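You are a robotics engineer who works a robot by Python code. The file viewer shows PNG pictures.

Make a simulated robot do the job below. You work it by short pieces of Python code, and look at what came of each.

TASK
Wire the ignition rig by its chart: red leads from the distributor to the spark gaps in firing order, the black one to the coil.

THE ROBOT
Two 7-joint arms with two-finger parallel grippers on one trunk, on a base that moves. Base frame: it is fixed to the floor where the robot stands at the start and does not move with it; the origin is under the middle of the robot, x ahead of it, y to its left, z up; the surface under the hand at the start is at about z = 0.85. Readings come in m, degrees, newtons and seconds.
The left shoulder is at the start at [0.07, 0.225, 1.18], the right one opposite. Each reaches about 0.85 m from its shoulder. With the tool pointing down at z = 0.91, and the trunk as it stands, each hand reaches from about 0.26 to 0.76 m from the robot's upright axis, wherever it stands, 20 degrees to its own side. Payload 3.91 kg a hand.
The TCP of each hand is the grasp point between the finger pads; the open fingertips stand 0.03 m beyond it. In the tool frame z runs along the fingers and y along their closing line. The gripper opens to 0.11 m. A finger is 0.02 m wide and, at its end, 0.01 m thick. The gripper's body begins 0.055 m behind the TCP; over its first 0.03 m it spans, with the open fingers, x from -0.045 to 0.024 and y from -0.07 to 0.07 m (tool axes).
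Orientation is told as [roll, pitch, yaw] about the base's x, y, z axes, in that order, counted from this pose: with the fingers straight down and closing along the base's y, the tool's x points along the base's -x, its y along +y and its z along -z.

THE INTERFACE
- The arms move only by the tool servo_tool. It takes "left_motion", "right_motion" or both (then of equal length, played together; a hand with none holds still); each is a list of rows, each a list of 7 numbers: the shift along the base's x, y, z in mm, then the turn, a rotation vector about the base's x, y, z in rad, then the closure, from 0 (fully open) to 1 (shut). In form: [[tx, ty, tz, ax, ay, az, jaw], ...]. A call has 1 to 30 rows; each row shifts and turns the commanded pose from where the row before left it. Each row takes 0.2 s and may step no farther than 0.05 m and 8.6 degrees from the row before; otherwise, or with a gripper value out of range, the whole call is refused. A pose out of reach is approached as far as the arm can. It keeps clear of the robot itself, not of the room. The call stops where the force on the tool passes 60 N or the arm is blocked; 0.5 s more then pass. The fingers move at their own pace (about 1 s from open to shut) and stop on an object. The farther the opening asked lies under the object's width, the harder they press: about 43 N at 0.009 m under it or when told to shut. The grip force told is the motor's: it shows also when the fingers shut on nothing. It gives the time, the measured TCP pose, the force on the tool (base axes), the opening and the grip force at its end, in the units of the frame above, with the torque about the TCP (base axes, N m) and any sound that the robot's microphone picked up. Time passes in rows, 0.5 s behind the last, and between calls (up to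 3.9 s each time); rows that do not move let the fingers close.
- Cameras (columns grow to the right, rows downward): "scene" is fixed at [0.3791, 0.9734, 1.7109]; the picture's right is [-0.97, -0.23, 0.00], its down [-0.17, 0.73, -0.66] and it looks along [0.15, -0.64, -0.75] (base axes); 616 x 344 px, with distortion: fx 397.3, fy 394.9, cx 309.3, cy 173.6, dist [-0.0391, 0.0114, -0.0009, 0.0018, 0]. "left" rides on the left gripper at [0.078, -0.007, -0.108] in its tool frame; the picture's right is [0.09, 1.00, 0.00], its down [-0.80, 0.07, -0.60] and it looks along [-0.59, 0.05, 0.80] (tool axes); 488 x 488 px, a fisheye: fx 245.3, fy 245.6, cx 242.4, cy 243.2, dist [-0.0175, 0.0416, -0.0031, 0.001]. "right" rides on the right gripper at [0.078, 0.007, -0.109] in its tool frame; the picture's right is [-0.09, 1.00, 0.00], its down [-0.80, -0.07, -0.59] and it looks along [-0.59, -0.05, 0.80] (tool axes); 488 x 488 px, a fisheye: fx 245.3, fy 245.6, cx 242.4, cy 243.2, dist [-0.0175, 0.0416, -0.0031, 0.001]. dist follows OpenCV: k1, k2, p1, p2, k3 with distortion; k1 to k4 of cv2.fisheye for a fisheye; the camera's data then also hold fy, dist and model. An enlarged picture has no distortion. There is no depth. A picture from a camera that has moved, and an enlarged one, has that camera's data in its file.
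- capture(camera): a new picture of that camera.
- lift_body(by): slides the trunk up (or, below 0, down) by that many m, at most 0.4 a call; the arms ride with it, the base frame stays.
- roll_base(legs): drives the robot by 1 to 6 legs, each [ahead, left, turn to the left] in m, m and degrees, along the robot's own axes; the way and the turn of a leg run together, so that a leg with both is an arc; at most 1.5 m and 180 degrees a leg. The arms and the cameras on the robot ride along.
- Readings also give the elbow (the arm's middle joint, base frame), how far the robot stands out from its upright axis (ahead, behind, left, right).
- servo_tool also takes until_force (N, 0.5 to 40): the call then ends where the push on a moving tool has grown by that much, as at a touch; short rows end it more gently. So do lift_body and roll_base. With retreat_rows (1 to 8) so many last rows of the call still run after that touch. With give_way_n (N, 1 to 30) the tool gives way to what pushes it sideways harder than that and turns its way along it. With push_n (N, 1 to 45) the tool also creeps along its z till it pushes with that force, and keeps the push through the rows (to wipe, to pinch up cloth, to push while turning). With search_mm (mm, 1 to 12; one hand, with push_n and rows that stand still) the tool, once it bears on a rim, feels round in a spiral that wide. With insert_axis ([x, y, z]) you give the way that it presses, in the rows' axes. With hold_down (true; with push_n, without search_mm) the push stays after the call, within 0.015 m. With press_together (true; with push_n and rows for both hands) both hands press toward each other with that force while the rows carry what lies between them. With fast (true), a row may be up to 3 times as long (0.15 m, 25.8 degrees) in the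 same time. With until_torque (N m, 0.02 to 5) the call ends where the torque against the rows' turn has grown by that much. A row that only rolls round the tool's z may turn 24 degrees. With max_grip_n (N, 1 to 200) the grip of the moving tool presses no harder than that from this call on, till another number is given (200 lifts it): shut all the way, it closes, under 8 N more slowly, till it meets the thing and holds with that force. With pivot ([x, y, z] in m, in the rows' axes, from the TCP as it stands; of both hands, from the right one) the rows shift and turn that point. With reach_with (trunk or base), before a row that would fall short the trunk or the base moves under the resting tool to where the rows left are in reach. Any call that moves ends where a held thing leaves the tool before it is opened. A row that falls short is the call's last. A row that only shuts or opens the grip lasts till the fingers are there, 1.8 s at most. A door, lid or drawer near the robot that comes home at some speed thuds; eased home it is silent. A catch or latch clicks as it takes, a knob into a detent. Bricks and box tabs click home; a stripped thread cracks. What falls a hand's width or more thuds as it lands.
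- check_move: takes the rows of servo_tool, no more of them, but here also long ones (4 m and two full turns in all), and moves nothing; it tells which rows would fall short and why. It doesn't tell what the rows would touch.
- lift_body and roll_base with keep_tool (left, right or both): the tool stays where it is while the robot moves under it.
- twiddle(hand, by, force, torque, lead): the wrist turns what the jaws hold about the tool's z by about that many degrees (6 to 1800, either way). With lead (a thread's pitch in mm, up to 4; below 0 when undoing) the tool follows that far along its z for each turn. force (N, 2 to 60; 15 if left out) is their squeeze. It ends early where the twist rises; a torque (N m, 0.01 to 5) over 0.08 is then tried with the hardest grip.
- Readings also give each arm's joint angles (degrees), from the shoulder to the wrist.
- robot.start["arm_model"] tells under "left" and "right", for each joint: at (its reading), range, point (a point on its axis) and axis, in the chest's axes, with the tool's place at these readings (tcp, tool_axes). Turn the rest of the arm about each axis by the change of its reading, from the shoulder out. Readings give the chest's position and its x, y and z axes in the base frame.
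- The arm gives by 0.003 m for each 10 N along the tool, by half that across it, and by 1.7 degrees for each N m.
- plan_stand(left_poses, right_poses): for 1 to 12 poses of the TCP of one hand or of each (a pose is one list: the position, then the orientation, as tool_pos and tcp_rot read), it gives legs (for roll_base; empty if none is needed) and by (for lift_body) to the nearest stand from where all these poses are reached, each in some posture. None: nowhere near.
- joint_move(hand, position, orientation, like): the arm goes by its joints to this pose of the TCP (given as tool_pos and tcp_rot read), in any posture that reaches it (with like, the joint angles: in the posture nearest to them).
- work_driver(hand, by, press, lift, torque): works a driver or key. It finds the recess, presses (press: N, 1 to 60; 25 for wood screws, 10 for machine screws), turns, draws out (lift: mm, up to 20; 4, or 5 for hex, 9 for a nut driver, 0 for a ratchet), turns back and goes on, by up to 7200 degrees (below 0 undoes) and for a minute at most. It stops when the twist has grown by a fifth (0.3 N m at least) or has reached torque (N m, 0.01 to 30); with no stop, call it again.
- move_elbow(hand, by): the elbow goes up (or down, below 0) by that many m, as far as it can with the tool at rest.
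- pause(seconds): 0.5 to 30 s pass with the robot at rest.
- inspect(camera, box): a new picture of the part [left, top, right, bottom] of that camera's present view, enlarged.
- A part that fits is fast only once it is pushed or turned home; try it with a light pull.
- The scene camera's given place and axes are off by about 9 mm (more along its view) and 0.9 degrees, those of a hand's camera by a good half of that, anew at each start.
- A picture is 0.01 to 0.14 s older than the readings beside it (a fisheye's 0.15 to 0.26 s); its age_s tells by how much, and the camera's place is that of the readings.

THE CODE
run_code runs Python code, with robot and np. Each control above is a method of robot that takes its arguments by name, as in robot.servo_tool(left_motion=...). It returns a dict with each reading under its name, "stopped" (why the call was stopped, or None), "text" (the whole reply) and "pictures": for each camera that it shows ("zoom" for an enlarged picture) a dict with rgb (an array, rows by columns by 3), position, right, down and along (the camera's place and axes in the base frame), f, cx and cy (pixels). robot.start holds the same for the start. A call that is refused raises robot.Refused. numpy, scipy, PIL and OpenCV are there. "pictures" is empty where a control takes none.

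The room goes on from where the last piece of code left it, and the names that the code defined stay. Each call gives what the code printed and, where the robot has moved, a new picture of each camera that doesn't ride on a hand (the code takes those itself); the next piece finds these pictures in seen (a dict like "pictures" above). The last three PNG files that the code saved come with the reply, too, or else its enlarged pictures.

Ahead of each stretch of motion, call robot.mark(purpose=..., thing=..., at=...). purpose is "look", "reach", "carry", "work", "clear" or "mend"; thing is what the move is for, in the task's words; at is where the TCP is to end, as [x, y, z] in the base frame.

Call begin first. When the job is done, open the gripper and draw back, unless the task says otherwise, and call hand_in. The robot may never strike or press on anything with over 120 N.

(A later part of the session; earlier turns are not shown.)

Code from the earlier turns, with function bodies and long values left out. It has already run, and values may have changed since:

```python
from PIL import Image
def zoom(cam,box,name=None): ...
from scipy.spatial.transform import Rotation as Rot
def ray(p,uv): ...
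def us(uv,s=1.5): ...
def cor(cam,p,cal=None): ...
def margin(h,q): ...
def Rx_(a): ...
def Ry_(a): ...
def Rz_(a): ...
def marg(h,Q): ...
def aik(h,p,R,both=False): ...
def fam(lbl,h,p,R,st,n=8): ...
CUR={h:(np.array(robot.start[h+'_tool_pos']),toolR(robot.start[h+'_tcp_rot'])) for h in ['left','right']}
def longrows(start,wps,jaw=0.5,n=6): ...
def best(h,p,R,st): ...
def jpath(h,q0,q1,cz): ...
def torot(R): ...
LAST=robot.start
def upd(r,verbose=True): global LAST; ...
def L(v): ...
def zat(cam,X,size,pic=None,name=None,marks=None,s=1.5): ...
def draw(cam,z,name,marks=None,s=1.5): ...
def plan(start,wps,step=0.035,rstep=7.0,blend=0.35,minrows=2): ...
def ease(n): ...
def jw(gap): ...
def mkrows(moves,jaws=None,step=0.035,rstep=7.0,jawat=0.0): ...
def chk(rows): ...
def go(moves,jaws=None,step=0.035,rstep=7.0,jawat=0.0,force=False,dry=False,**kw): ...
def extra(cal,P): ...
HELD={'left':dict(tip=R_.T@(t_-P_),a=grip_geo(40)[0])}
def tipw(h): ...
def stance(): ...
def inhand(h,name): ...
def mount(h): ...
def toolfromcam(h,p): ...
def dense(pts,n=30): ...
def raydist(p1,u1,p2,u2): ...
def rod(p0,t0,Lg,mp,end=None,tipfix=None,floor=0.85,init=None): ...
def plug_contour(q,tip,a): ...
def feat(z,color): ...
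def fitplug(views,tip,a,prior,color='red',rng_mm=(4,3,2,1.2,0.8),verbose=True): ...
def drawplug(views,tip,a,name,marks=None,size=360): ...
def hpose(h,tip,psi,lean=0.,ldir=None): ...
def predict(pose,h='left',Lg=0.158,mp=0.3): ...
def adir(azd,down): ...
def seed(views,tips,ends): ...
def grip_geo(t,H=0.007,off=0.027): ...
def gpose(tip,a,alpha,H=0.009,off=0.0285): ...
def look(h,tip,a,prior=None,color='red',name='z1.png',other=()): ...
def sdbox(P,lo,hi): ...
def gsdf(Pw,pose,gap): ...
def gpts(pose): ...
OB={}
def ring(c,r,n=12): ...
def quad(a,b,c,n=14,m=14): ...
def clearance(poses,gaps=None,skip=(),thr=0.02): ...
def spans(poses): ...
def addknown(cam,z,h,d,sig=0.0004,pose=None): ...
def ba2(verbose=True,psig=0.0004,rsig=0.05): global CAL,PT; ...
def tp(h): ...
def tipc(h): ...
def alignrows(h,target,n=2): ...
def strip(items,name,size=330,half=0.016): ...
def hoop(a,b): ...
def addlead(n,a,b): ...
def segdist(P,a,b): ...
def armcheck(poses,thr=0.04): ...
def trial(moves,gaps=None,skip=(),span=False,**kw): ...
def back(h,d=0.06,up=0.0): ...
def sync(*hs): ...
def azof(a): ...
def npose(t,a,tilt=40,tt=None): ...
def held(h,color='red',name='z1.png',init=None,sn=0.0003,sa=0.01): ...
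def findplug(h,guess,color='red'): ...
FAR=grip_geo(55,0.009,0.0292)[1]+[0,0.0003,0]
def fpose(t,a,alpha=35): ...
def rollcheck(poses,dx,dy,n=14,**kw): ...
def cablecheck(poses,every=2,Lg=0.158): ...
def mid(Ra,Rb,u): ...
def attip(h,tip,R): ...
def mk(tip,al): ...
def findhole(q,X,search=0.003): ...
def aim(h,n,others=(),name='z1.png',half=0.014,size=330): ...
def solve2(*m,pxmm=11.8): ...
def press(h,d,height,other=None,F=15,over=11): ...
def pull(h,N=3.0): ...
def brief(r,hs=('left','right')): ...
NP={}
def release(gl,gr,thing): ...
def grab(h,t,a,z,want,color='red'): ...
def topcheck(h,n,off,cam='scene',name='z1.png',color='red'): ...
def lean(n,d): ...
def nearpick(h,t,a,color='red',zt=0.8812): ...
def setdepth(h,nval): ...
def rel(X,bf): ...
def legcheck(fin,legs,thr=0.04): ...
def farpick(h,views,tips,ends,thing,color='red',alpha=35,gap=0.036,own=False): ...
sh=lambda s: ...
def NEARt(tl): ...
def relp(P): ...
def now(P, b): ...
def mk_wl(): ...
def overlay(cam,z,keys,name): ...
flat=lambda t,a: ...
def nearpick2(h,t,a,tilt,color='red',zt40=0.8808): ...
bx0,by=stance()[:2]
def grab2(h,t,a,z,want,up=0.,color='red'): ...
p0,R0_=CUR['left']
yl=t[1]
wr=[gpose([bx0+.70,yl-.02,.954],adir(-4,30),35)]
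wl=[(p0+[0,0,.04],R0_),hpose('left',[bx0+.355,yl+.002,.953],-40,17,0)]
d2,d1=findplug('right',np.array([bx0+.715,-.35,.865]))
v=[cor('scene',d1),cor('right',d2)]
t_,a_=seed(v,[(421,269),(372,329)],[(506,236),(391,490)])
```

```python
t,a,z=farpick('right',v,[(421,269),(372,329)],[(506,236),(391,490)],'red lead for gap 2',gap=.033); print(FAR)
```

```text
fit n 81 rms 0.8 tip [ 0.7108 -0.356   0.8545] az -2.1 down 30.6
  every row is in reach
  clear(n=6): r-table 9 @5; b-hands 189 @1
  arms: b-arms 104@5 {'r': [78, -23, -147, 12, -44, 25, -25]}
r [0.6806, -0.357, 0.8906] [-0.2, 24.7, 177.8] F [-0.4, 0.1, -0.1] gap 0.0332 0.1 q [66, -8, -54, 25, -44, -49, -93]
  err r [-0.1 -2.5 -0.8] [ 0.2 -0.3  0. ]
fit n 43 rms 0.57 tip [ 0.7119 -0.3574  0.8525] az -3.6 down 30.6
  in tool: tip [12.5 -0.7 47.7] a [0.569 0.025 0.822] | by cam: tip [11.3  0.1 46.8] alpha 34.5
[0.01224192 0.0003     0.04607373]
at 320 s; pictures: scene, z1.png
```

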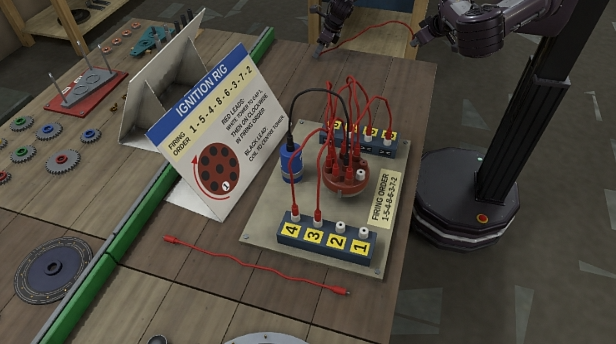

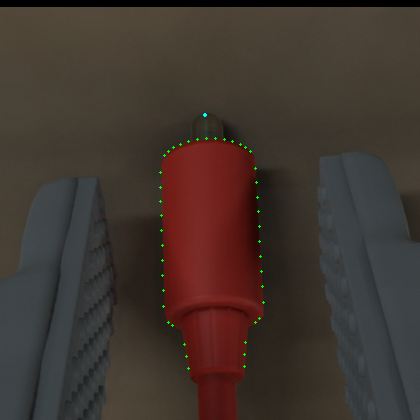

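```python
r=grab('right',t,a,z,FAR)
sync(); bx0,by=stance()[:2]; print(stance())
def nowtip(h,X,b,psi,ln=0.,ld=None): return now(hpose(h,X,psi,ln,ld),b)
tl,al=tipc('left'); tr,ar=tipc('right'); print(tl,tr)
BF=(-0.135,0.31)
PSL,PSR=-70,-8
finL=hpose('left',PT['G2']+[0,0,.008],PSL); finR=hpose('right',PT['T2']+[0,0,.008],PSR)
print(best('left',*finL,(*BF,0,1.27)),best('right',*finR,(*BF,0,1.27)))
print(robot.start['arm_model']['right'])
```

```text
before: tip [11.3  0.1 46.8] trim [ 0.   0.2 -0. ]
r [0.6811, -0.3559, 0.8912] [-0.2, 24.6, 177.8] F [0.0, 0.7, 0.2] gap 0.0143 43.1 q [66, -8, -54, 25, -44, -49, -93]
  * left_mean force [-0.07, -0.32, -0.45]
  * right_mean force [-0.16, 0.06, 0.17]
right held: tip [11.2  0.2 46.8] alpha 34.5 side -0.2
(-0.0243, -0.3658, -0.5, 1.2685)
[ 0.3300768  -0.32996025  0.95556578] [ 0.711579   -0.35769667  0.85290298]
(np.float64(51.79542862710512), 31) (np.float64(16.888006640823345), 47)
{'at': [144.78, -8.27, -131.14, 62.16, -83.89, 68.86, 142.31], 'range': [[-66.0, 170.0], [-23.0, 147.0], [-147.0, 147.0], [2.0, 144.0], [-84.0, 84.0], [-115.0, 115.0], [-172.0, 172.0]], 'point': [[0.0659, -0.1568, 0.0002], [0.0659, -0.2268, 0.0001], [0.117, -0.214, 0.073], [0.2458, -0.1691, 0.234], [0.447, 0.0334, 0.2433], [0.5026, -0.0093, 0.2165], [0.5029, -0.0092, 0.1615]], 'axis': [[0.0, -1.0, -0.0015], [0.8189, 0.0009, -0.5739], [0.5679, 0.1426, 0.8106], [-0.6711, 0.6505, 0.3557], [0.2797, -0.2222, 0.934], [0.6112, 0.7914, 0.0053], [0.0062, 0.0019, -1.0]], 'slides': [False, False, False, False, False, False, False], 'tcp': [0.5037, -0.0089, 0.0265], 'tool_axes': [[-1.0, -0.0003, -0.0062], [-0.0003, 1.0, 0.0019], [0.0062, 0.0019, -1.0]]}
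at 321 s; pictures: scene, z1.png
```

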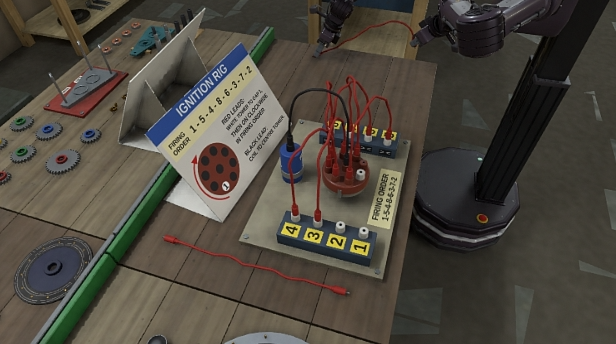

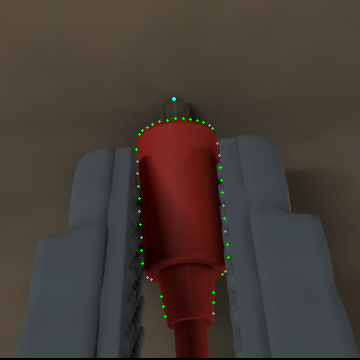

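```python
fam('final','right',*finR,(*BF,0,1.27))
def H(h,x,y,z,psi,ln=0.,ld=None): return hpose(h,[bx0+x,by+y,z],psi,ln,ld)
R0r=CUR['right'][1]
for name,(xr,yr,psr) in {'a':(.46,-.043,8),'b':(.46,-.043,-5),'c':(.48,-.06,18),'d':(.48,-.08,0)}.items():
    w2=H('right',.58,-.07,.97,100,-15,0)
    w3=H('right',xr,yr,.99,psr)
    wr=[attip('right',tr+[-.02,0,.05],mid(R0r,w2[1],.15)),w2,w3]
    wl=[H('left',.37,.11,.965,-55,10,0),H('left',xr+.022,yr+.178,.965,-70)]
    rows,poses=mkrows({'left':wl,'right':wr}); print(name,sh(chk(rows)),best('right',*w3,stance())); clearance(poses); armcheck(poses); spans(poses)
```

```text
final right 47
    [ 28  10 -40 107   0 -98  48] m 16 elbow [0.08 0.04 1.01]
    [ 34  14 -53 105  37 -99  24] m 15 elbow [0.11 0.03 1.03]
    [ 25   3 -29 105 -37 -99  72] m 15 elbow [0.07 0.08 1.01]
    [  25   -8  -17  100  -72 -105   94] m 9 elbow [0.07 0.13 1.01]
    [  46   15  -68  100   72 -105    1] m 9 elbow [0.15 0.03 1.07]
    [ 128   -1 -139  104  -46   -6 -162] m 8 elbow [0.18 0.11 1.44]
a right(row 28: joint 5, 7 at its end (1 is at the shoulder); short b (np.float64(14.797480211310575), 33)
  clear(n=29): r-table 9 @0; b-hands 134 @28
  arms: b-arms 136@0 {'l': [77, 75, -96, 114, -28, 18, 62], 'r': [17, 17, -45, 128, 16, -101, 25]}
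  span [0.35 0.33 0.3  0.29 0.27 0.26 0.25 0.25 0.23 0.21 0.2  0.19 0.18 0.18
 0.18]
b right(row 28: joint 5, 7 at its end (1 is at the shoulder); short b (np.float64(19.000000000000014), 37)
  clear(n=31): r-table 9 @0; b-hands 121 @30
  arms: b-arms 136@0 {'l': [76, 75, -95, 114, -29, 18, 62], 'r': [28, 21, -56, 125, 19, -107, 44]}
  span [0.35 0.33 0.3  0.29 0.27 0.26 0.25 0.25 0.23 0.22 0.2  0.19 0.18 0.18
 0.18 0.18]
c ok (np.float64(17.20780839755298), 39)
  clear(n=27): r-table 9 @0; b-hands 137 @24
  arms: b-arms 136@0 {'l': [78, 70, -96, 111, -28, 17, 63], 'r': [6, 5, -28, 127, 10, -97, 2]}
  span [0.35 0.33 0.3  0.29 0.27 0.26 0.25 0.24 0.22 0.2  0.19 0.18 0.18 0.18]
d right(row 29: joint 5, 7 at its end (1 is at the shoulder); short b (np.float64(13.859269620563966), 35)
  clear(n=30): r-table 9 @0; b-hands 126 @29
  arms: b-arms 136@0 {'l': [77, 67, -95, 111, -28, 14, 65], 'r': [20, 21, -44, 127, 22, -102, 26]}
  span [0.35 0.33 0.3  0.29 0.27 0.26 0.25 0.24 0.23 0.21 0.2  0.19 0.18 0.18
 0.18]
at 321 s; pictures: scene
```

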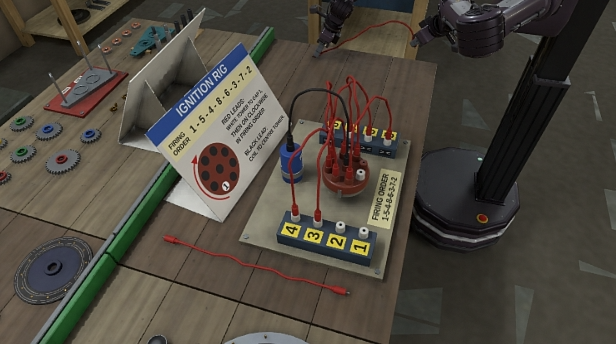

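```python
def longrows(h,wps):
    rows=[]; c=CUR[h]
    for w in wps:
        rows.append([float(x) for x in np.r_[(w[0]-c[0])*1000,Rot.from_matrix(w[1]@c[1].T).as_rotvec(),1.0]]); c=w
    return rows
w2=H('right',.58,-.09,.97,100,-15,0); w1=attip('right',tr+[-.02,0,.05],mid(R0r,w2[1],.15))
for x in (.56,.60):
  for y in (-.04,-.09,-.14):
    o=[]
    for psi in (10,5,0,-5,-10):
        wr=[w1,w2,H('right',.48,y,.99,25),H('right',x,y,.975,psi),H('right',x,y,.955,psi)]
        tx=robot.check_move(right_motion=longrows('right',wr))['text']; o.append('%d:%s'%(psi,'ok' if 'short' not in tx else tx[tx.find('row'):][:6]+tx[tx.find('short by')+9:][:5]))
    print(x,y,o)
```

```text
0.56 -0.04 ['10:ok', '5:ok', '0:ok', '-5:ok', '-10:row 4,0.015']
0.56 -0.09 ['10:ok', '5:ok', '0:ok', '-5:ok', '-10:ok']
0.56 -0.14 ['10:ok', '5:ok', '0:ok', '-5:ok', '-10:ok']
0.6 -0.04 ['10:ok', '5:ok', '0:ok', '-5:ok', '-10:ok']
0.6 -0.09 ['10:ok', '5:ok', '0:ok', '-5:ok', '-10:ok']
0.6 -0.14 ['10:ok', '5:ok', '0:ok', '-5:ok', '-10:ok']
at 321 s; pictures: scene
```

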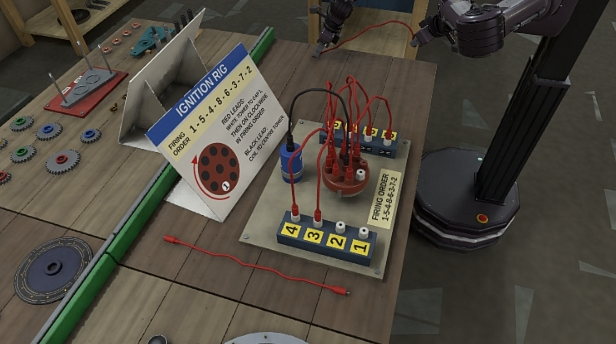

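```python
BF=(-0.15,0.357); PSL,PSR=-68,-2
w2=H('right',.58,-.09,.97,100,-15,0); w1=attip('right',tr+[-.02,0,.05],mid(R0r,w2[1],.15))
wr=[w1,w2,H('right',.475,-.09,.99,25)]
wl=[H('left',.385,.075,.965,-55,10,0),H('left',.465,.088,.965,PSL)]
ps=trial({'left':wl,'right':wr},span=True); cablecheck(ps)
legs=[[BF[0]-bx0,0.27,0],[0,BF[1]-by-0.27,0]]
rp=legcheck({'left':wl[-1],'right':wr[-1]},legs,thr=0.06); cablecheck(rp,every=3)
finL=hpose('left',PT['G2']+[0,0,.008],PSL); finR=hpose('right',PT['T2']+[0,0,.008],PSR)
def torel(P): return (P[0]-[BF[0]-bx0,BF[1]-by,0],P[1])
print(sh(robot.check_move(right_motion=longrows('right',wr+[torel(finR),torel((finR[0]-[0,0,.02],finR[1]))]),left_motion=longrows('left',[CUR['left']]+wl+[torel(finL),torel((finL[0]-[0,0,.02],finL[1]))]))['text']))
```

```text
every row is in reach
  clear(n=26): r-table 9 @0; b-hands 139 @25
  arms: b-arms 136@0 {'l': [77, 72, -97, 120, -25, 8, 67], 'r': [3, 2, -23, 130, 27, -98, -27]}
  span [0.35 0.33 0.3  0.27 0.26 0.24 0.24 0.23 0.21 0.2  0.19 0.18 0.18]
  cable: right 2@4
  clear(n=36): l-hoop5 16 body@17; r-hoop5 31 tip@29; l-relG5 38 tip@20; l-plugG5 40 tip@20; r-relG5 53 tip@29; l-G5 58 tip@20; r-plugG5 59 tip@29; b-hands 139 @0
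  cable: right 11@35
ok
at 321 s; pictures: scene
```

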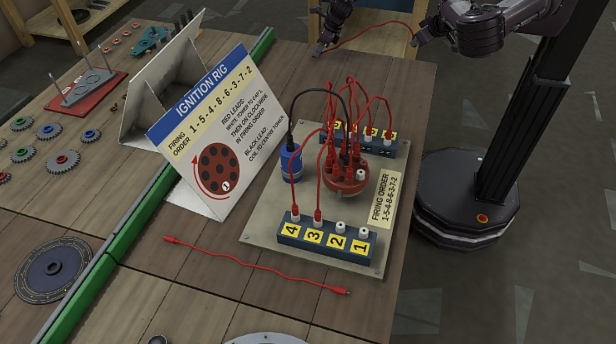

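```python
wl=[H('left',.385,.075,.965,-55,10,0),H('left',.445,.088,.965,PSL)]
wr=[w1,w2,H('right',.468,-.09,.99,25)]
robot.mark(purpose='carry',thing='red lead for gap 2',at=L(finR[0]))
r=go({'left':wl,'right':wr}); sync()
s=stance(); print(s)
th=np.radians(s[2]); Rb=np.array([[np.cos(th),np.sin(th)],[-np.sin(th),np.cos(th)]])
l1=Rb@np.array([BF[0]-s[0],0.27]); legs=[[float(l1[0]),float(l1[1]),-s[2]],[0,BF[1]-s[1]-0.27,0]]
rp=legcheck(dict(CUR),[[BF[0]-s[0],0.27,0],legs[1]],thr=0.05)
```

```text
l [0.4133, -0.2572, 1.0043] [0.6, -53.6, -68.1] F [0.0, 0.2, 0.2] gap 0.0138 43.1 q [95, 73, -119, 126, -19, 6, 69]
r [0.4284, -0.4618, 1.0359] [0.2, -34.6, 25.1] F [0.3, -0.6, -0.2] gap 0.0143 43.4 q [72, 50, -71, 129, -77, -32, 134]
  err l [ 0.6  1.5 -1.1] [0.1 0.2 0.4]
  err r [0.2 1.6 1. ] [ 0.  -0.1  0.2]
(-0.0243, -0.3658, -0.5, 1.2672)
  clear(n=36): l-hoop5 36 body@17; r-hoop5 38 tip@29; b-hands 141 @0
at 328 s; pictures: scene
```

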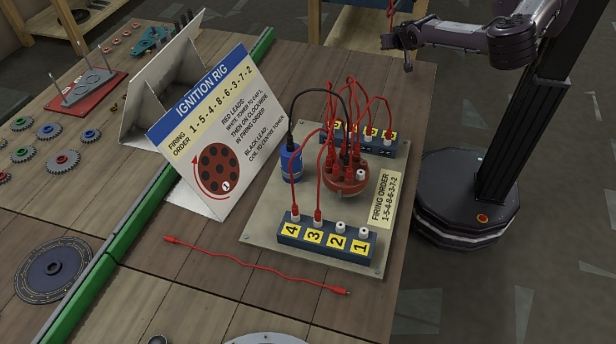

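```python
r=upd(robot.roll_base(legs=legs)); print(stance(), r.get('stopped')); sync()
for h in('left','right'): HELD[h]=held(h,name='z1.png' if h=='left' else 'z2.png')
z=zoom('scene',[280,50,480,270],'z3.png')
```

```text
l [0.2908, 0.455, 1.0047] [0.6, -53.7, -69.3] F [0.1, 0.0, -0.2] gap 0.0138 43.6 q [95, 73, -119, 126, -19, 6, 69]
r [0.3023, 0.249, 1.0358] [0.3, -34.6, 24.0] F [-0.3, -0.6, 0.1] gap 0.0143 43.0 q [72, 50, -71, 129, -77, -32, 134]
(-0.1442, 0.3506, -1.5, 1.2679) None
left held: tip [20.2 -0.2 40.8] alpha 54.2 side -0.7
right held: tip [11.2  0.2 47.2] alpha 34.8 side -0.2
at 333 s; pictures: scene, z1.png, z2.png, z3.png
```

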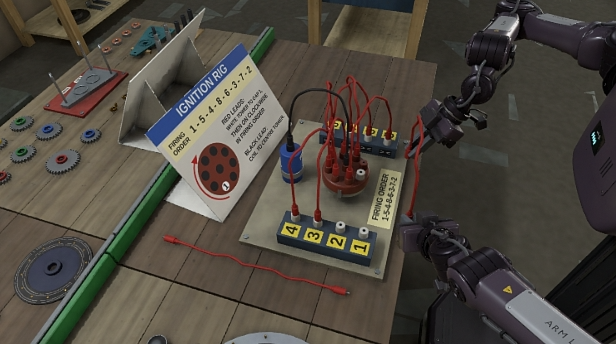

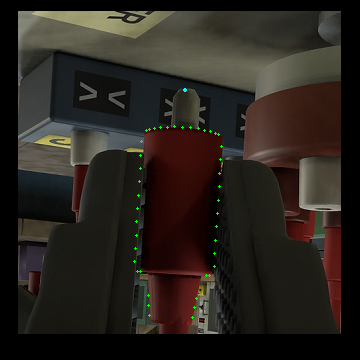

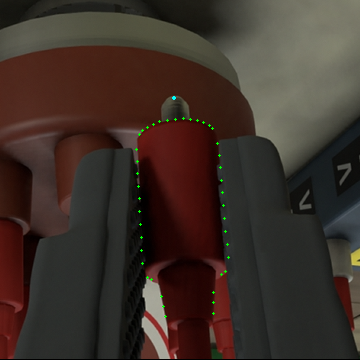

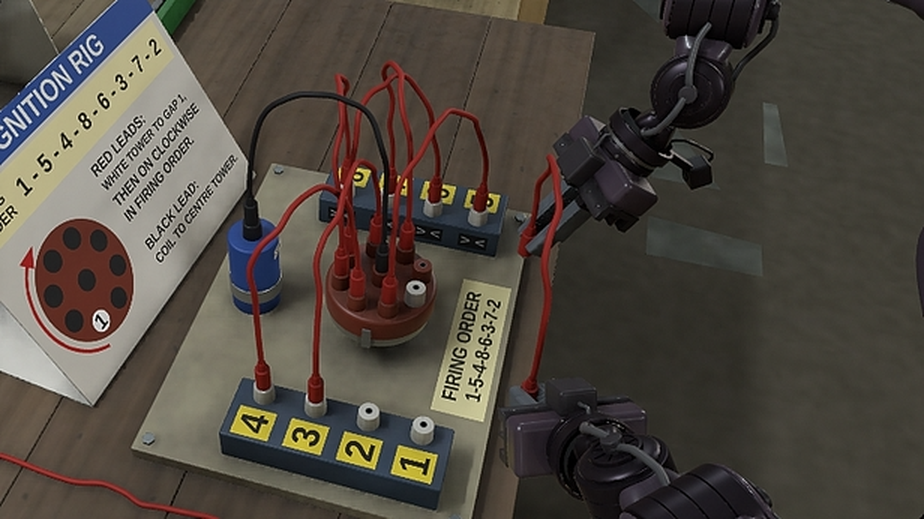

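```python
PSL,PSR=-68,-4
finL=hpose('left',PT['G2']+[0,0,.008],PSL); finR=hpose('right',PT['T2']+[0,0,.008],PSR)
wl=[hpose('left',PT['G2']+[-.02,0,.022],PSL),finL]; wr=[hpose('right',PT['T2']+[-.025,0.002,.018],PSR+3),finR]
ps=trial({'left':wl,'right':wr},span=True,step=0.025); cablecheck(ps)
print(sh(robot.check_move(right_motion=longrows('right',wr+[(finR[0]-[0,0,.03],finR[1])]))['text']))
```

```text
every row is in reach
  clear(n=9): r-plugT7 12 tip@8; r-relT7 12 tip@8; r-hoop7 15 tip@8; b-hands 121 @7
  arms: b-arms 199@6 {'l': [85, 55, -108, 92, -19, 21, 68], 'r': [84, 27, -86, 100, -81, -38, 161]}
  span [0.18 0.18 0.18 0.18 0.18]
  cable: hoop5 13@8; right 10@8
ok
at 333 s; pictures: scene
```

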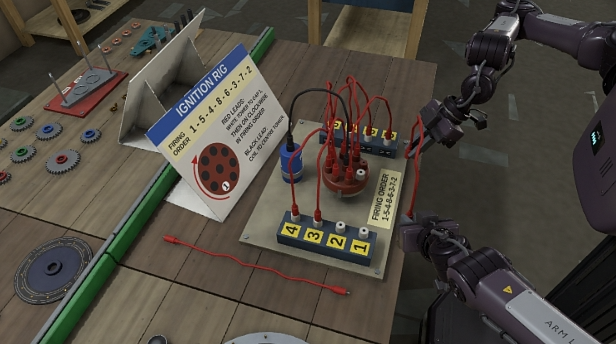

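```python
robot.mark(purpose='carry',thing='red lead for gap 2',at=L(finR[0]))
r=go({'left':wl,'right':wr},step=0.025); sync()
oR,aR=aim('right','T2',('left','scene'),'z1.png')
oL,aL=aim('left','G2',('right','scene'),'z2.png')
```

```text
l [0.4392, 0.4652, 0.9796] [0.9, -54.1, -68.7] F [0.3, -0.7, -0.7] gap 0.0138 42.7 q [91, 53, -116, 94, -14, 20, 72]
r [0.4044, 0.2676, 1.0183] [0.1, -34.7, -4.0] F [0.2, -0.9, -0.2] gap 0.0143 42.5 q [94, 28, -98, 104, -75, -32, 166]
  err l [1.9 0.3 0.1] [0.1 0.2 0. ]
  err r [-0.  -0.1 -1.1] [-0.1  0.1  0.1]
right pin-T2 (mm): [ 0.1 -1.   7.7] score 0.91 shift of socket [-0.5  0.9 -0.9] tilt [-0.1 -0. ]
left pin-G2 (mm): [-0.5 -1.9  9.6] score 0.89 shift of socket [ 1.6  0.9 -0.3] tilt [-0.2  0.2]
at 336 s; pictures: scene, z1.png, z2.png
```

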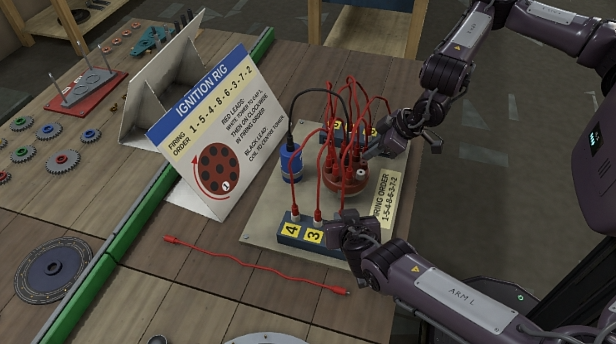

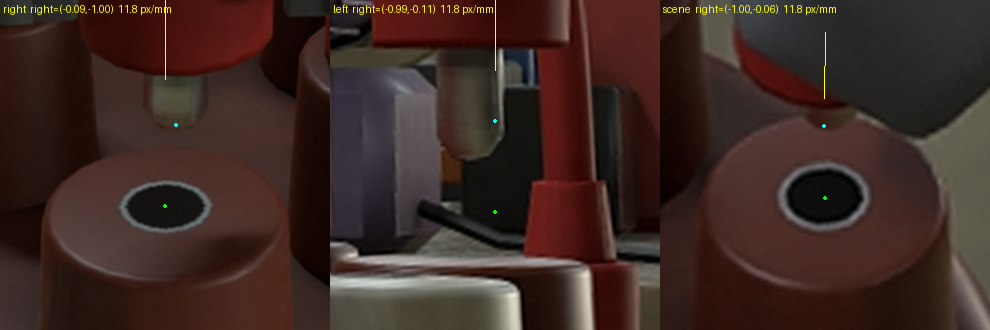

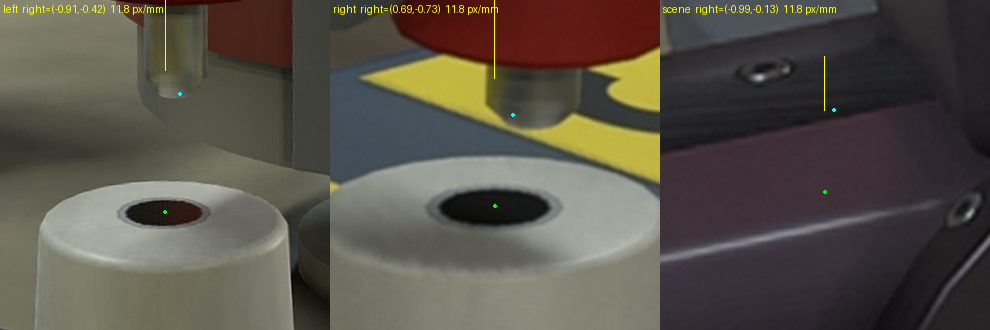

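```python
robot.mark(purpose='work',thing='red lead of gap 2',at=L(CUR['right'][0]-[0,0,0.018]))
r=press('right',[-0.1,-0.9],8.0,other=('left',[-0.3,2.7,-3.5]))
```

```text
STOPPED: stopped in row 13 (right hand): the force on the tool changed by as much as
r [0.4039, 0.2692, 0.9995] [0.0, -35.1, -4.0] F [0.0, 0.4, 1.9] gap 0.0143 43.1 q [92, 28, -98, 103, -73, -34, 165]
  * heard snap
  moved [ -0.1   0.  -17. ] expected down 18.3
at 339 s; pictures: scene
```

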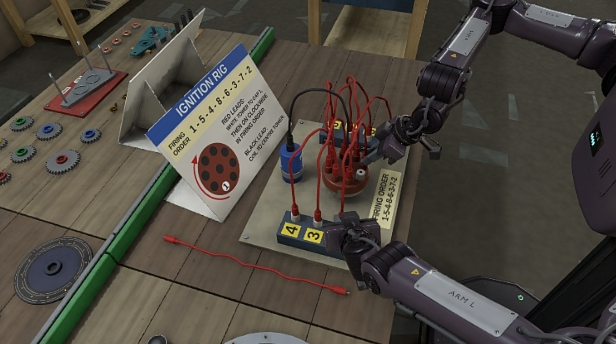

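```python
r=pull('right'); sync()
strip([('right',PT['T2']+[0,0,0.004],{'h':PT['T2']}),('left',PT['T2']+[0,0,0.004],{'h':PT['T2']}),('scene',PT['T2']+[0,0,0.004],{'h':PT['T2']})],'z1.png')
oL,aL=aim('left','G2',('right',),'z2.png')
```

```text
STOPPED: stopped in row 4 (right hand): the force on the tool changed by as much as 
r [0.404, 0.2691, 0.9995] [0.2, -34.9, -4.1] F [0.6, 1.1, -1.7] gap 0.0143 42.7 q [92, 28, -98, 103, -73, -34, 164]
  moved [ 1.1  0.1 -0.1]
left pin-G2 (mm): [-0.3  0.8  5.1] score 0.89 shift of socket [ 1.1  0.9 -1.1] tilt [-0.2  0.2]
at 341 s; pictures: scene, z1.png, z2.png
```

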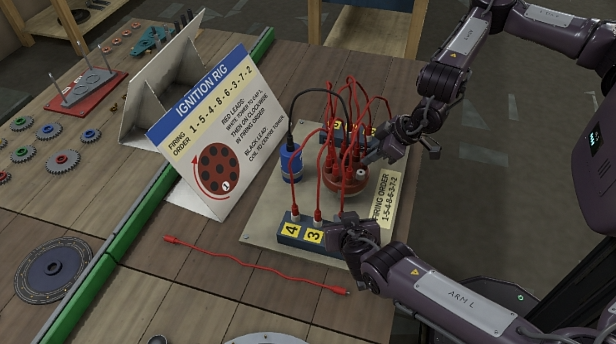

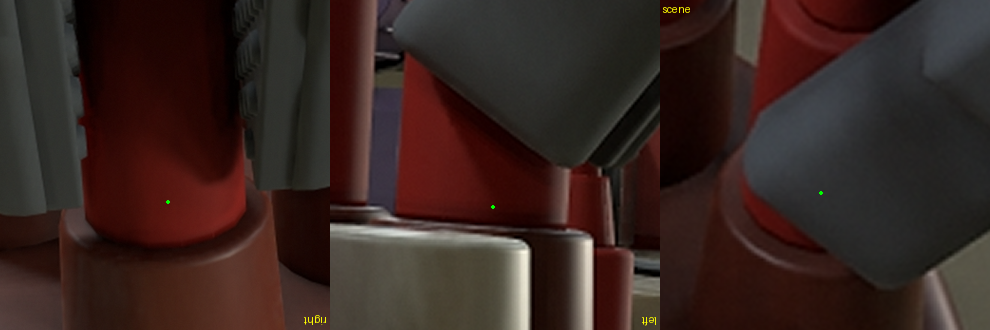

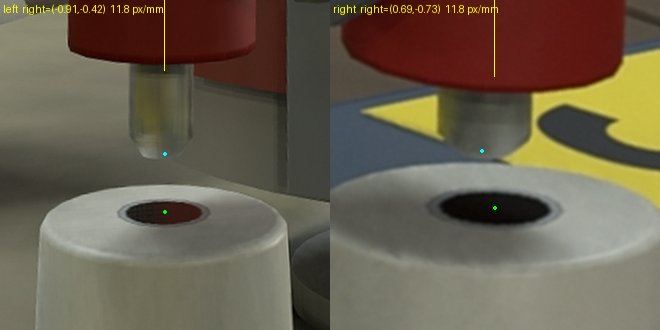

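```python
robot.mark(purpose='work',thing='red lead of gap 2',at=L(CUR['left'][0]-[0,0,0.015]))
r=press('left',[-0.05,0.65],4.8)
if 'snap' in r['text']:
    r=pull('left'); sync()
    strip([('left',PT['G2']+[0,0,0.004],{'h':PT['G2']}),('right',PT['G2']+[0,0,0.004],{'h':PT['G2']})],'z1.png')
```

```text
STOPPED: stopped in row 14 (left hand): the force on the tool changed by as much as 
l [0.4386, 0.4679, 0.9598] [0.9, -54.6, -68.7] F [-0.9, 1.1, 0.8] gap 0.0138 43.0 q [88, 53, -115, 92, -13, 21, 71]
  * heard snap
  moved [ -0.5  -0.3 -13.6] expected down 15.1
STOPPED: stopped in row 5 (left hand): the force on the tool changed by as much as w
l [0.4388, 0.4676, 0.9602] [0.8, -54.1, -68.6] F [-1.7, 1.6, -1.5] gap 0.0138 42.8 q [88, 53, -115, 92, -13, 20, 71]
  moved [ 0.6 -0.8  0.2]
at 346 s; pictures: scene, z1.png
```

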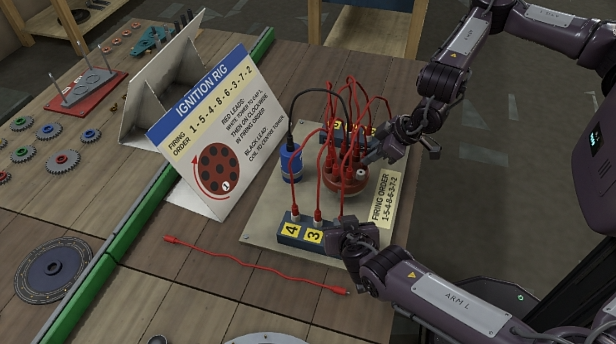

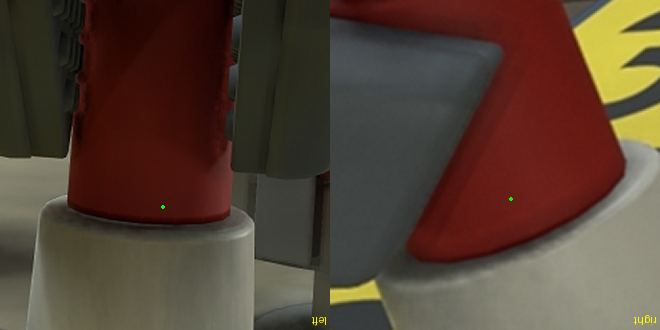

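```python
addlead('2','T2','G2'); sync()
tL,aL_=NP['L']
for bx,b_ in [(0,.61),(.015,.61),(.015,.63),(.015,.65)]:
    st=(bx,b_,0,1.27); print(st,[(tl,int(best('right',*npose(tL,aL_,tl,NEARt(tl)),st)[0])) for tl in (40,38,36)])
C=OB['chart'][0]; print('chart y max by height',[(round(z0,2),np.round(C[(abs(C[:,2]-z0)<.015)][np.argmax(C[(abs(C[:,2]-z0)<.015)][:,1])],3)) for z0 in (.86,.92,.98,1.04) if (abs(C[:,2]-z0)<.015).any()])
z=zoom('scene',[130,180,400,344],'z1.png')
```

```text
(0, 0.61, 0, 1.27) [(40, 4), (38, 9), (36, 11)]
(0.015, 0.61, 0, 1.27) [(40, 9), (38, 12), (36, 14)]
(0.015, 0.63, 0, 1.27) [(40, 10), (38, 11), (36, 13)]
(0.015, 0.65, 0, 1.27) [(40, 10), (38, 13), (36, 14)]
chart y max by height [(0.86, array([0.747, 0.466, 0.85 ])), (0.92, array([0.779, 0.461, 0.908])), (0.98, array([0.811, 0.456, 0.967])), (1.04, array([0.849, 0.45 , 1.037]))]
at 346 s; pictures: z1.png
```

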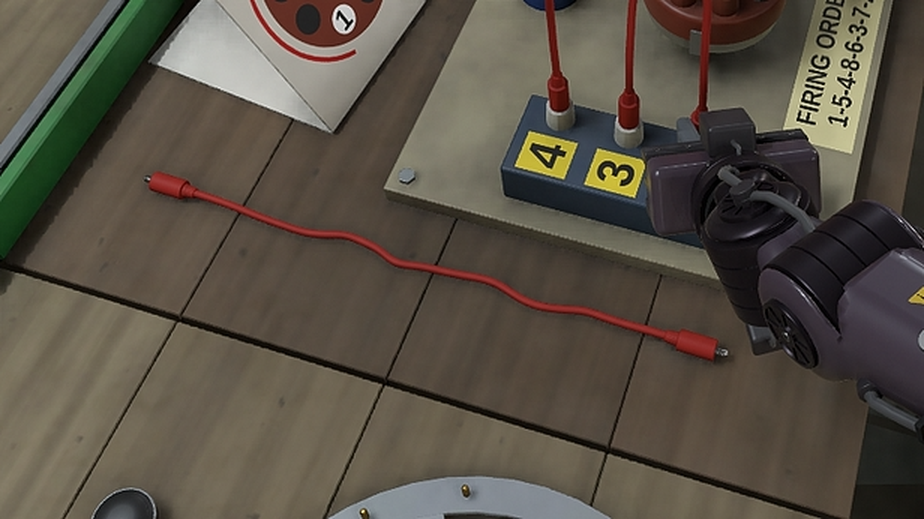

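```python
q=cor('scene',z)
def onz(q,u,z0): d=ray(q,us(u)); o=np.array(q['position']); return o+d*(z0-o[2])/d[2]
print('plate edge',[np.round(onz(q,u,.85),3) for u in ((386,196),(560,245),(715,286))],'table edge',[np.round(onz(q,u,.85),3) for u in ((866,410),(850,515))], 'tip',onz(q,(728,354),.8585))
B=(0.003,0.615); TL=38; NL=NEARt(TL)
pre=npose(tL+[0,0,.07],aL_,TL,NL)
waitL=gpose([B[0]+.68,B[1]+.23,.99],adir(8,30),35)
wl=[back('left',.06),(np.array([.47,.585,1.05]),hpose('left',[0,0,0],-100,25)[1]),now(waitL,B)]
wr=[back('right',.055),now(hpose('right',[B[0]+.43,B[1]-.06,.985],35,0),B)]
for w in wl+wr: print(np.round(w[0],3))
SK=('plugT2','relT2','plugG2','relG2','T2','G2')
ps=trial({'left':wl,'right':wr},gaps={'left':.03,'right':.024},skip=SK)
s=stance(); legs=[[B[0]-s[0],B[1]-s[1],0]]
_=legcheck({'left':wl[-1],'right':wr[-1]},legs,thr=.06)
```

```text
plate edge [array([0.689, 0.505, 0.85 ]), array([0.54 , 0.514, 0.85 ]), array([0.415, 0.52 , 0.85 ])] table edge [array([0.293, 0.59 , 0.85 ]), array([0.296, 0.665, 0.85 ])] tip [0.39555149 0.57568364 0.8585    ]
[0.42  0.51  0.998]
[0.47  0.585 1.05 ]
[0.506 0.577 1.026]
[0.374 0.27  1.046]
[0.271 0.28  1.03 ]
  every row is in reach
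  clear(n=23): r-T1 7 tip@0; r-plugT7 8 tip@0; r-hoop2 9 finger@0; l-hoop2 16 finger@0; r-relT7 16 tip@0; r-T7 17 tip@0; l-G1 19 finger@0; b-hands 121 @0
  arms: b-arms 200@0 {'l': [116, 32, -133, 83, -51, 4, -28], 'r': [92, 48, -95, 133, -61, -26, 132]}
  clear(n=15): r-hoop2 14 body@12; r-relG2 57 tip@10; b-hands 268 @2
at 346 s; pictures: scene
```

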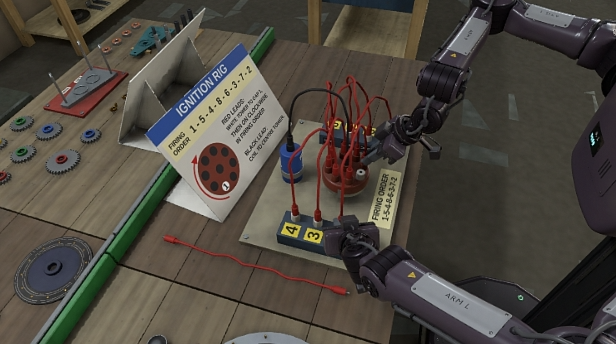

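```python
wr=[back('right',.055),now(hpose('right',[B[0]+.405,B[1]-.035,.975],35,0),B)]
ps=trial({'left':wl,'right':wr},gaps={'left':.03,'right':.024},skip=SK)
_=legcheck({'left':wl[-1],'right':wr[-1]},legs,thr=.06)
print(sh(robot.check_move(right_motion=longrows('right',wr+[now(pre,B),now(npose(tL,aL_,TL,NL),B)]))['text']))
Rm=mid(wr[-1][1],pre[1],.5); P1=wr[-1][0]+[legs[0][0],legs[0][1],0]
seq=[(P1+(pre[0]-P1)*u,mid(wr[-1][1],pre[1],u)) for u in np.linspace(0,1,12)]+[npose(tL,aL_,TL,NL)]
sv_=dict(CUR); CUR['left']=waitL; clearance({'right':seq},{'right':.036},thr=.06); CUR.update(sv_)
```

```text
every row is in reach
  clear(n=23): r-T1 7 tip@0; r-plugT7 8 tip@0; r-hoop2 9 finger@0; l-hoop2 16 finger@0; r-relT7 16 tip@0; r-T7 17 tip@0; l-G1 19 finger@0; b-hands 121 @0
  arms: b-arms 200@0 {'l': [116, 32, -133, 83, -51, 4, -28], 'r': [92, 42, -97, 135, -63, -30, 140]}
  clear(n=15): r-hoop2 46 body@12; b-hands 271 @11
ok
  clear(n=13): r-blockL 0 body@12; r-table 0 @12; r-G3 45 body@12; r-G2 46 body@12; r-plugG3 49 body@12; r-plugG2 49 body@12; r-hoop2 49 body@7; r-relG3 52 body@12; r-relG2 53 body@12; r-hoop3 54 body@11; b-hands 148 @11
at 346 s; pictures: scene
```

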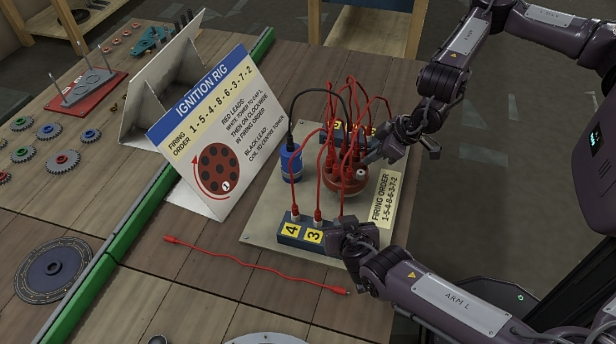

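```python
Bk=OB['blockL'][0]; print(np.round(Bk[(Bk[:,1]>.49)&(Bk[:,0]<.52)],3)[::2])
def npose_off(t,a,tilt,dyaw,dy):
    c=np.array(t)-a*0.022; a2=Rot.from_euler('z',dyaw,degrees=True).apply(a); return npose(c+a2*0.022+[0,dy,0],a2,tilt,NEARt(tilt))
for tl in (40,38,36):
  for dyaw,dy in [(0,0),(6,0.003),(8,0.004),(10,0.005),(12,.005)]:
    P=npose_off(tL,aL_,tl,dyaw,dy); d=gsdf(Bk,P,.04)
    print(tl,dyaw,dy,{k:round(v.min()*1000) for k,v in d.items() if v.min()<.04},int(best('right',*P,(*B,0,1.27))[0]))
```

```text
[[0.362 0.507 0.909]
 [0.372 0.506 0.909]
 [0.382 0.506 0.909]
 [0.392 0.505 0.909]
 [0.401 0.505 0.909]
 [0.411 0.504 0.909]
 [0.421 0.504 0.909]
 [0.431 0.503 0.909]
 [0.441 0.503 0.909]
 [0.451 0.502 0.909]
 [0.461 0.502 0.909]
 [0.471 0.501 0.909]
 [0.48  0.501 0.909]
 [0.49  0.5   0.909]
 [0.51  0.499 0.909]]
40 0 0 {'finger': 34, 'body': 0, 'motor': 35} 6
40 6 0.003 {'body': 9} -1
40 8 0.004 {'body': 12} -1
40 10 0.005 {'body': 16} -1
40 12 0.005 {'body': 18} -1
38 0 0 {'finger': 34, 'body': 0, 'motor': 35} 10
38 6 0.003 {'finger': 40, 'body': 9} 5
38 8 0.004 {'body': 12} 4
38 10 0.005 {'body': 16} 1
38 12 0.005 {'body': 18} -1
36 0 0 {'finger': 34, 'body': 0, 'motor': 35} 11
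36 6 0.003 {'finger': 40, 'body': 9} 9
36 8 0.004 {'body': 13} 8
36 10 0.005 {'body': 16} 7
36 12 0.005 {'body': 18} 5
at 346 s; pictures: none, as the robot has not moved
```

```python
B=(0.008,0.615); TL=36; NL=NEARt(TL)
release(0.03,0.024,'red lead of gap 2')
waitL=gpose([B[0]+.68,B[1]+.23,.99],adir(8,30),35)
wl=[back('left',.06),(np.array([.47,.585,1.05]),hpose('left',[0,0,0],-100,25)[1]),now(waitL,B)]
wr=[back('right',.055),now(hpose('right',[B[0]+.405,B[1]-.035,.975],35,0),B)]
r=go({'left':wl,'right':wr},{'left':jw(0.033),'right':jw(0.036)},jawat=0.45); sync()
z=zoom('scene',[280,70,440,270],'z2.png'); overlay('scene',z,['hoop2'],'z1.png')
```

```text
l [0.4392, 0.4667, 0.96] [0.8, -54.1, -68.7] F [-0.6, 0.6, -1.0] gap 0.0302 0.1 q [88, 53, -115, 92, -13, 21, 71]
r [0.4046, 0.2672, 1.001] [0.0, -35.0, -3.9] F [-0.9, 0.8, -0.2] gap 0.0244 0.0 q [92, 28, -98, 103, -73, -34, 164]
  * left_mean force [-0.16, 0.4, -0.7]
  * right_mean force [-0.38, 0.58, -0.53]
l [0.5061, 0.5801, 1.0274] [0.5, 24.7, -171.6] F [-0.2, 0.3, -0.9] gap 0.0332 0.0 q [113, 34, -125, 83, -56, 0, -31]
r [0.245, 0.3052, 1.0184] [0.2, -34.8, 34.5] F [-0.3, 0.4, 0.3] gap 0.0364 0.0 q [98, 42, -103, 136, -59, -30, 141]
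  err l [-0.   3.6  1.2] [-0.5  0.2  0.2]
  err r [-1.5 -0.1 -1.8] [ 0.  -0.  -0.4]
at 352 s; pictures: scene, z2.png, z1.png
```

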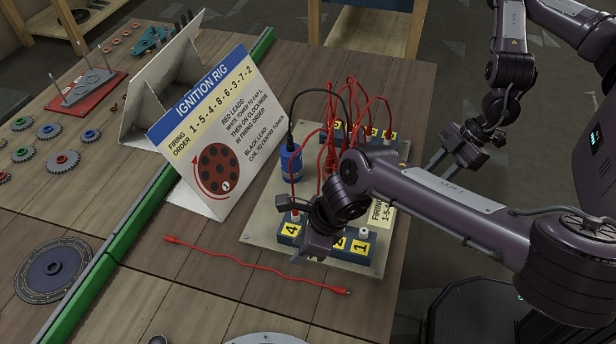

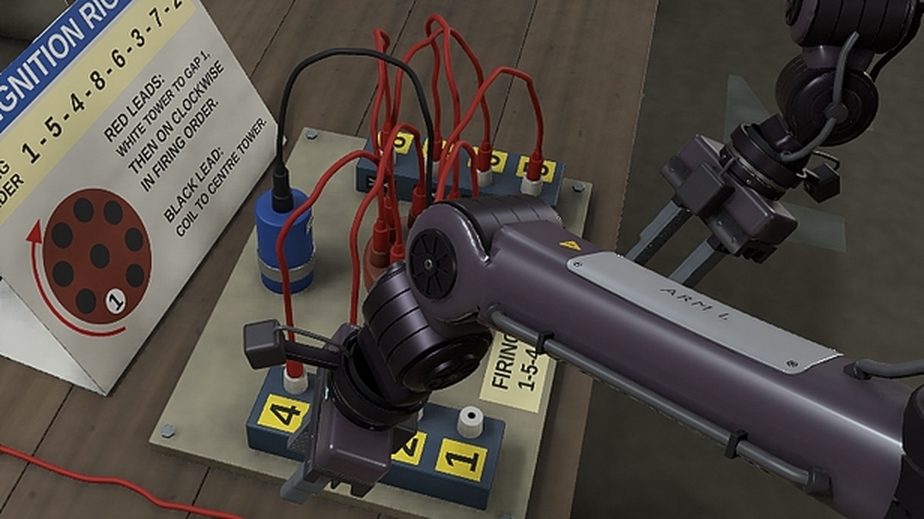

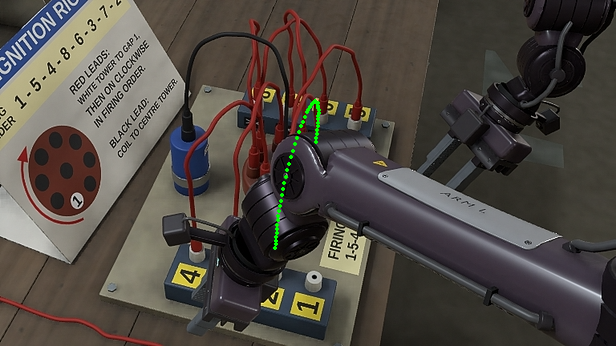

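```python
s=stance(); th=np.radians(s[2]); Rb=np.array([[np.cos(th),np.sin(th)],[-np.sin(th),np.cos(th)]])
l1=Rb@np.array([B[0]-s[0],B[1]-s[1]]); print(s,l1)
_=legcheck(dict(CUR),[[B[0]-s[0],B[1]-s[1],0]],thr=.06)
pk=npose_off(tL,aL_,TL,7,0.004); pre=(pk[0]+[0,0,.07],pk[1])
robot.mark(purpose='reach',thing='red lead for gap 1',at=L(pk[0]))
r=upd(robot.roll_base(legs=[[float(l1[0]),float(l1[1]),-s[2]]])); print(stance(),r.get('stopped')); sync()
ps=trial({'right':[pre]},gaps={'right':.036}); print(best('right',*pk,stance()))
print(sh(robot.check_move(right_motion=longrows('right',[pre,pk]))['text']))
```

```text
(-0.1442, 0.3507, -1.5, 1.2645) [0.14522928 0.26819356]
  clear(n=15): r-hoop2 44 body@12; b-hands 272 @1
l [0.6482, 0.8725, 1.0261] [0.5, 24.7, -169.8] F [0.5, 0.0, 0.4] gap 0.0332 0.0 q [113, 34, -125, 83, -56, 0, -31]
r [0.3974, 0.5898, 1.0194] [0.2, -34.7, 37.0] F [-0.1, -0.4, -0.9] gap 0.0364 0.1 q [98, 43, -103, 136, -59, -30, 140]
(0.0008, 0.6271, 0.3, 1.2656) None
  every row is in reach
  clear(n=14): b-hands 157 @13
  arms: b-arms 133@13 {'r': [98, -4, -130, 60, -84, 57, 137]}
(np.float64(8.680911021649536), 11)
ok
at 354 s; pictures: scene
```

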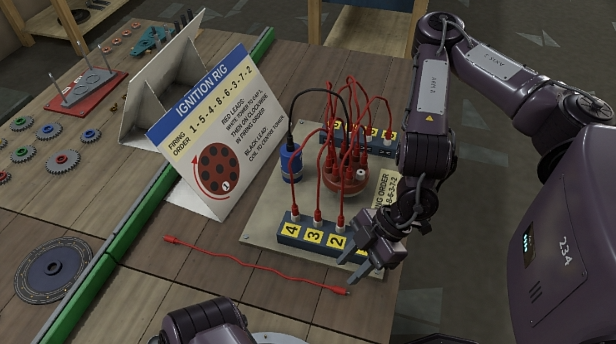

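```python
bx0,by=stance()[:2]
r=go({'right':[pre]}); sync()
t,a,z=look('right',tL,aL_,flat)
pr=robot.capture(camera='right')['pictures']['right']; overlay('right',pr,['blockL'],'z2.png')
Image.open('z2.png').resize((976,976),Image.BICUBIC).save('z2.png')
```

```text
r [0.4371, 0.5797, 0.9506] [0.0, 36.2, 4.0] F [0.5, -0.1, -0.3] gap 0.0364 0.0 q [103, -2, -134, 69, -73, 59, 146]
  err r [1.2 0.2 0.6] [-0.   0.2  0.3]
fit n 43 rms 0.88 tip [0.3973 0.5761 0.8586] az 175.8 down 0.1
  in tool: tip [-22.2   0.6  96.9] a [0.798 0.141 0.586] | by cam: tip [-22.2   0.6  96.9] alpha 53.7
at 358 s; pictures: scene, z1.png, z2.png
```

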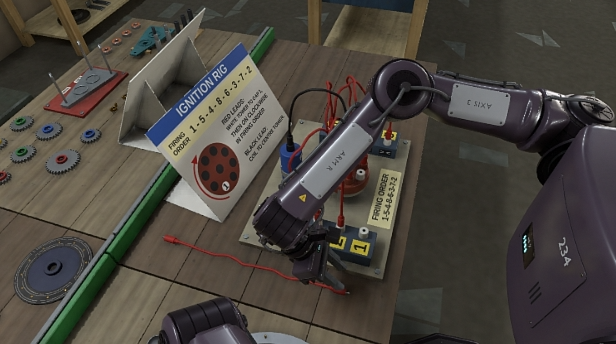

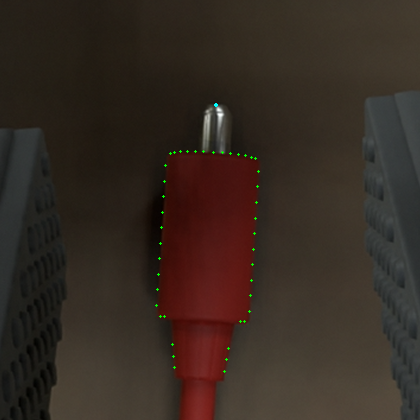

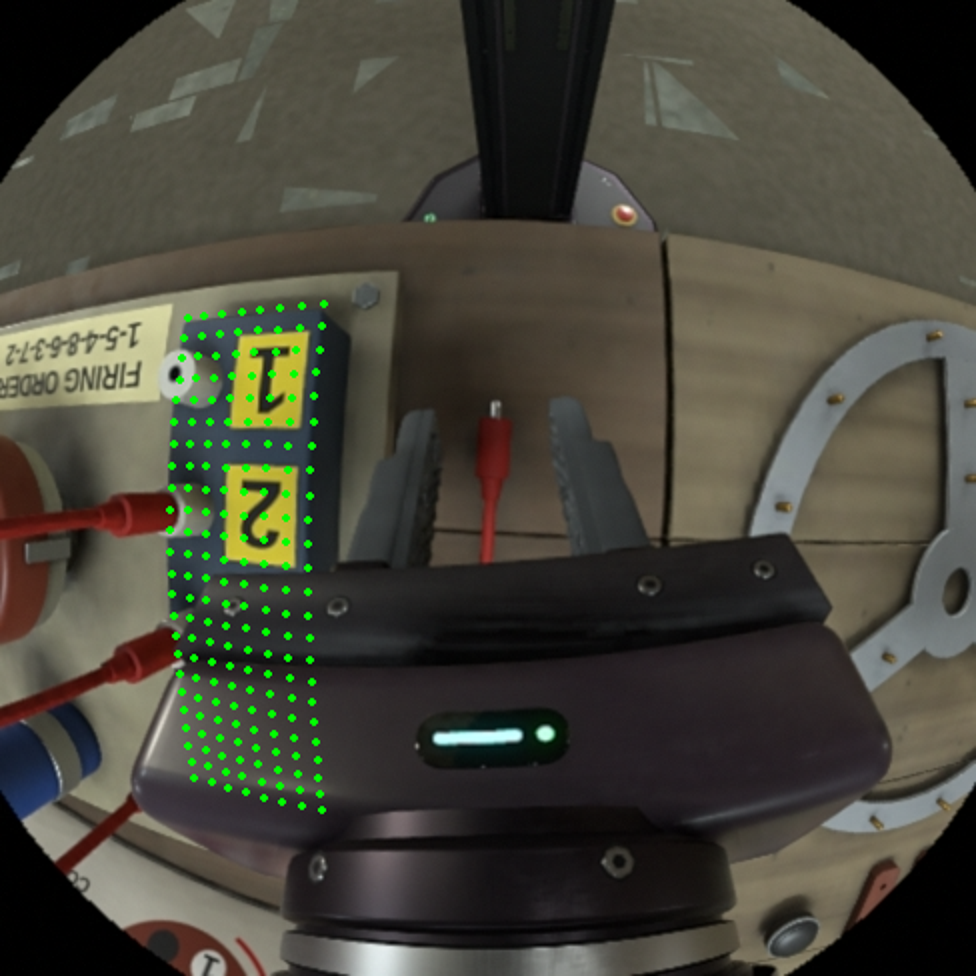

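```python
p,R=npose_off(t,a,TL,7.5,0.004)
dz=p[2]-npose(t,a)[0][2]; zt=0.8808+dz; zr=LAST['right_tool_pos'][2]
print('dz cam %.1f reading %.1f'%((p[2]-CUR['right'][0][2])*1000,(zt-zr)*1000))
p[2]=CUR['right'][0][2]+0.5*((p[2]-CUR['right'][0][2])+(zt-zr))+0.0006
rows,poses=mkrows({'right':[(p,R)]},step=.022); armcheck(poses,thr=.12); clearance(poses,{'right':.036},thr=.05); print(sh(chk(rows)))
```

```text
dz cam -69.7 reading -69.0
  arms: r-hoop4 89@4; r-hoop3 103@5; r-hoop2 86@5; b-arms 132@4 {'r': [91, -8, -139, 54, -72, 59, 141]}
  clear(n=6): r-table 1 @5; r-blockL 11 body@5; b-hands 158 @0
ok
at 358 s; pictures: scene
```

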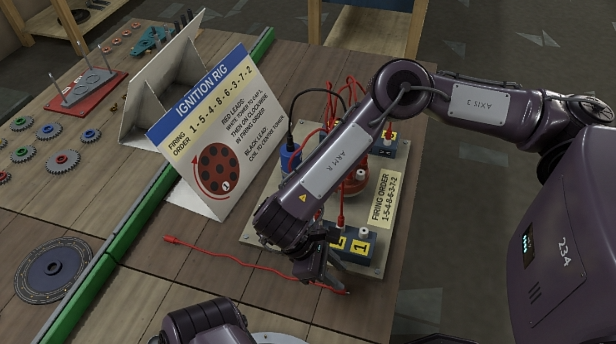

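```python
r=go({'right':[(p,R)]},step=0.022); t,a,z=look('right',t,a,flat); print(NL)
```

```text
r [0.4357, 0.5807, 0.8808] [0.1, 35.9, 3.4] F [-0.5, -1.3, 3.2] gap 0.0364 0.9 q [93, -4, -136, 61, -70, 55, 146]
  err r [-1.8  1.3 -0.4] [ 0.1 -0.1  0.1]
fit n 45 rms 0.66 tip [0.3983 0.5783 0.8586] az 175.8 down 0.1
  in tool: tip [17.3 -0.2 40. ] a [0.802 0.132 0.582] | by cam: tip [18.1  0.9 39.5] alpha 54.0
[0.01986978 0.0002     0.04105762]
at 360 s; pictures: scene, z1.png
```

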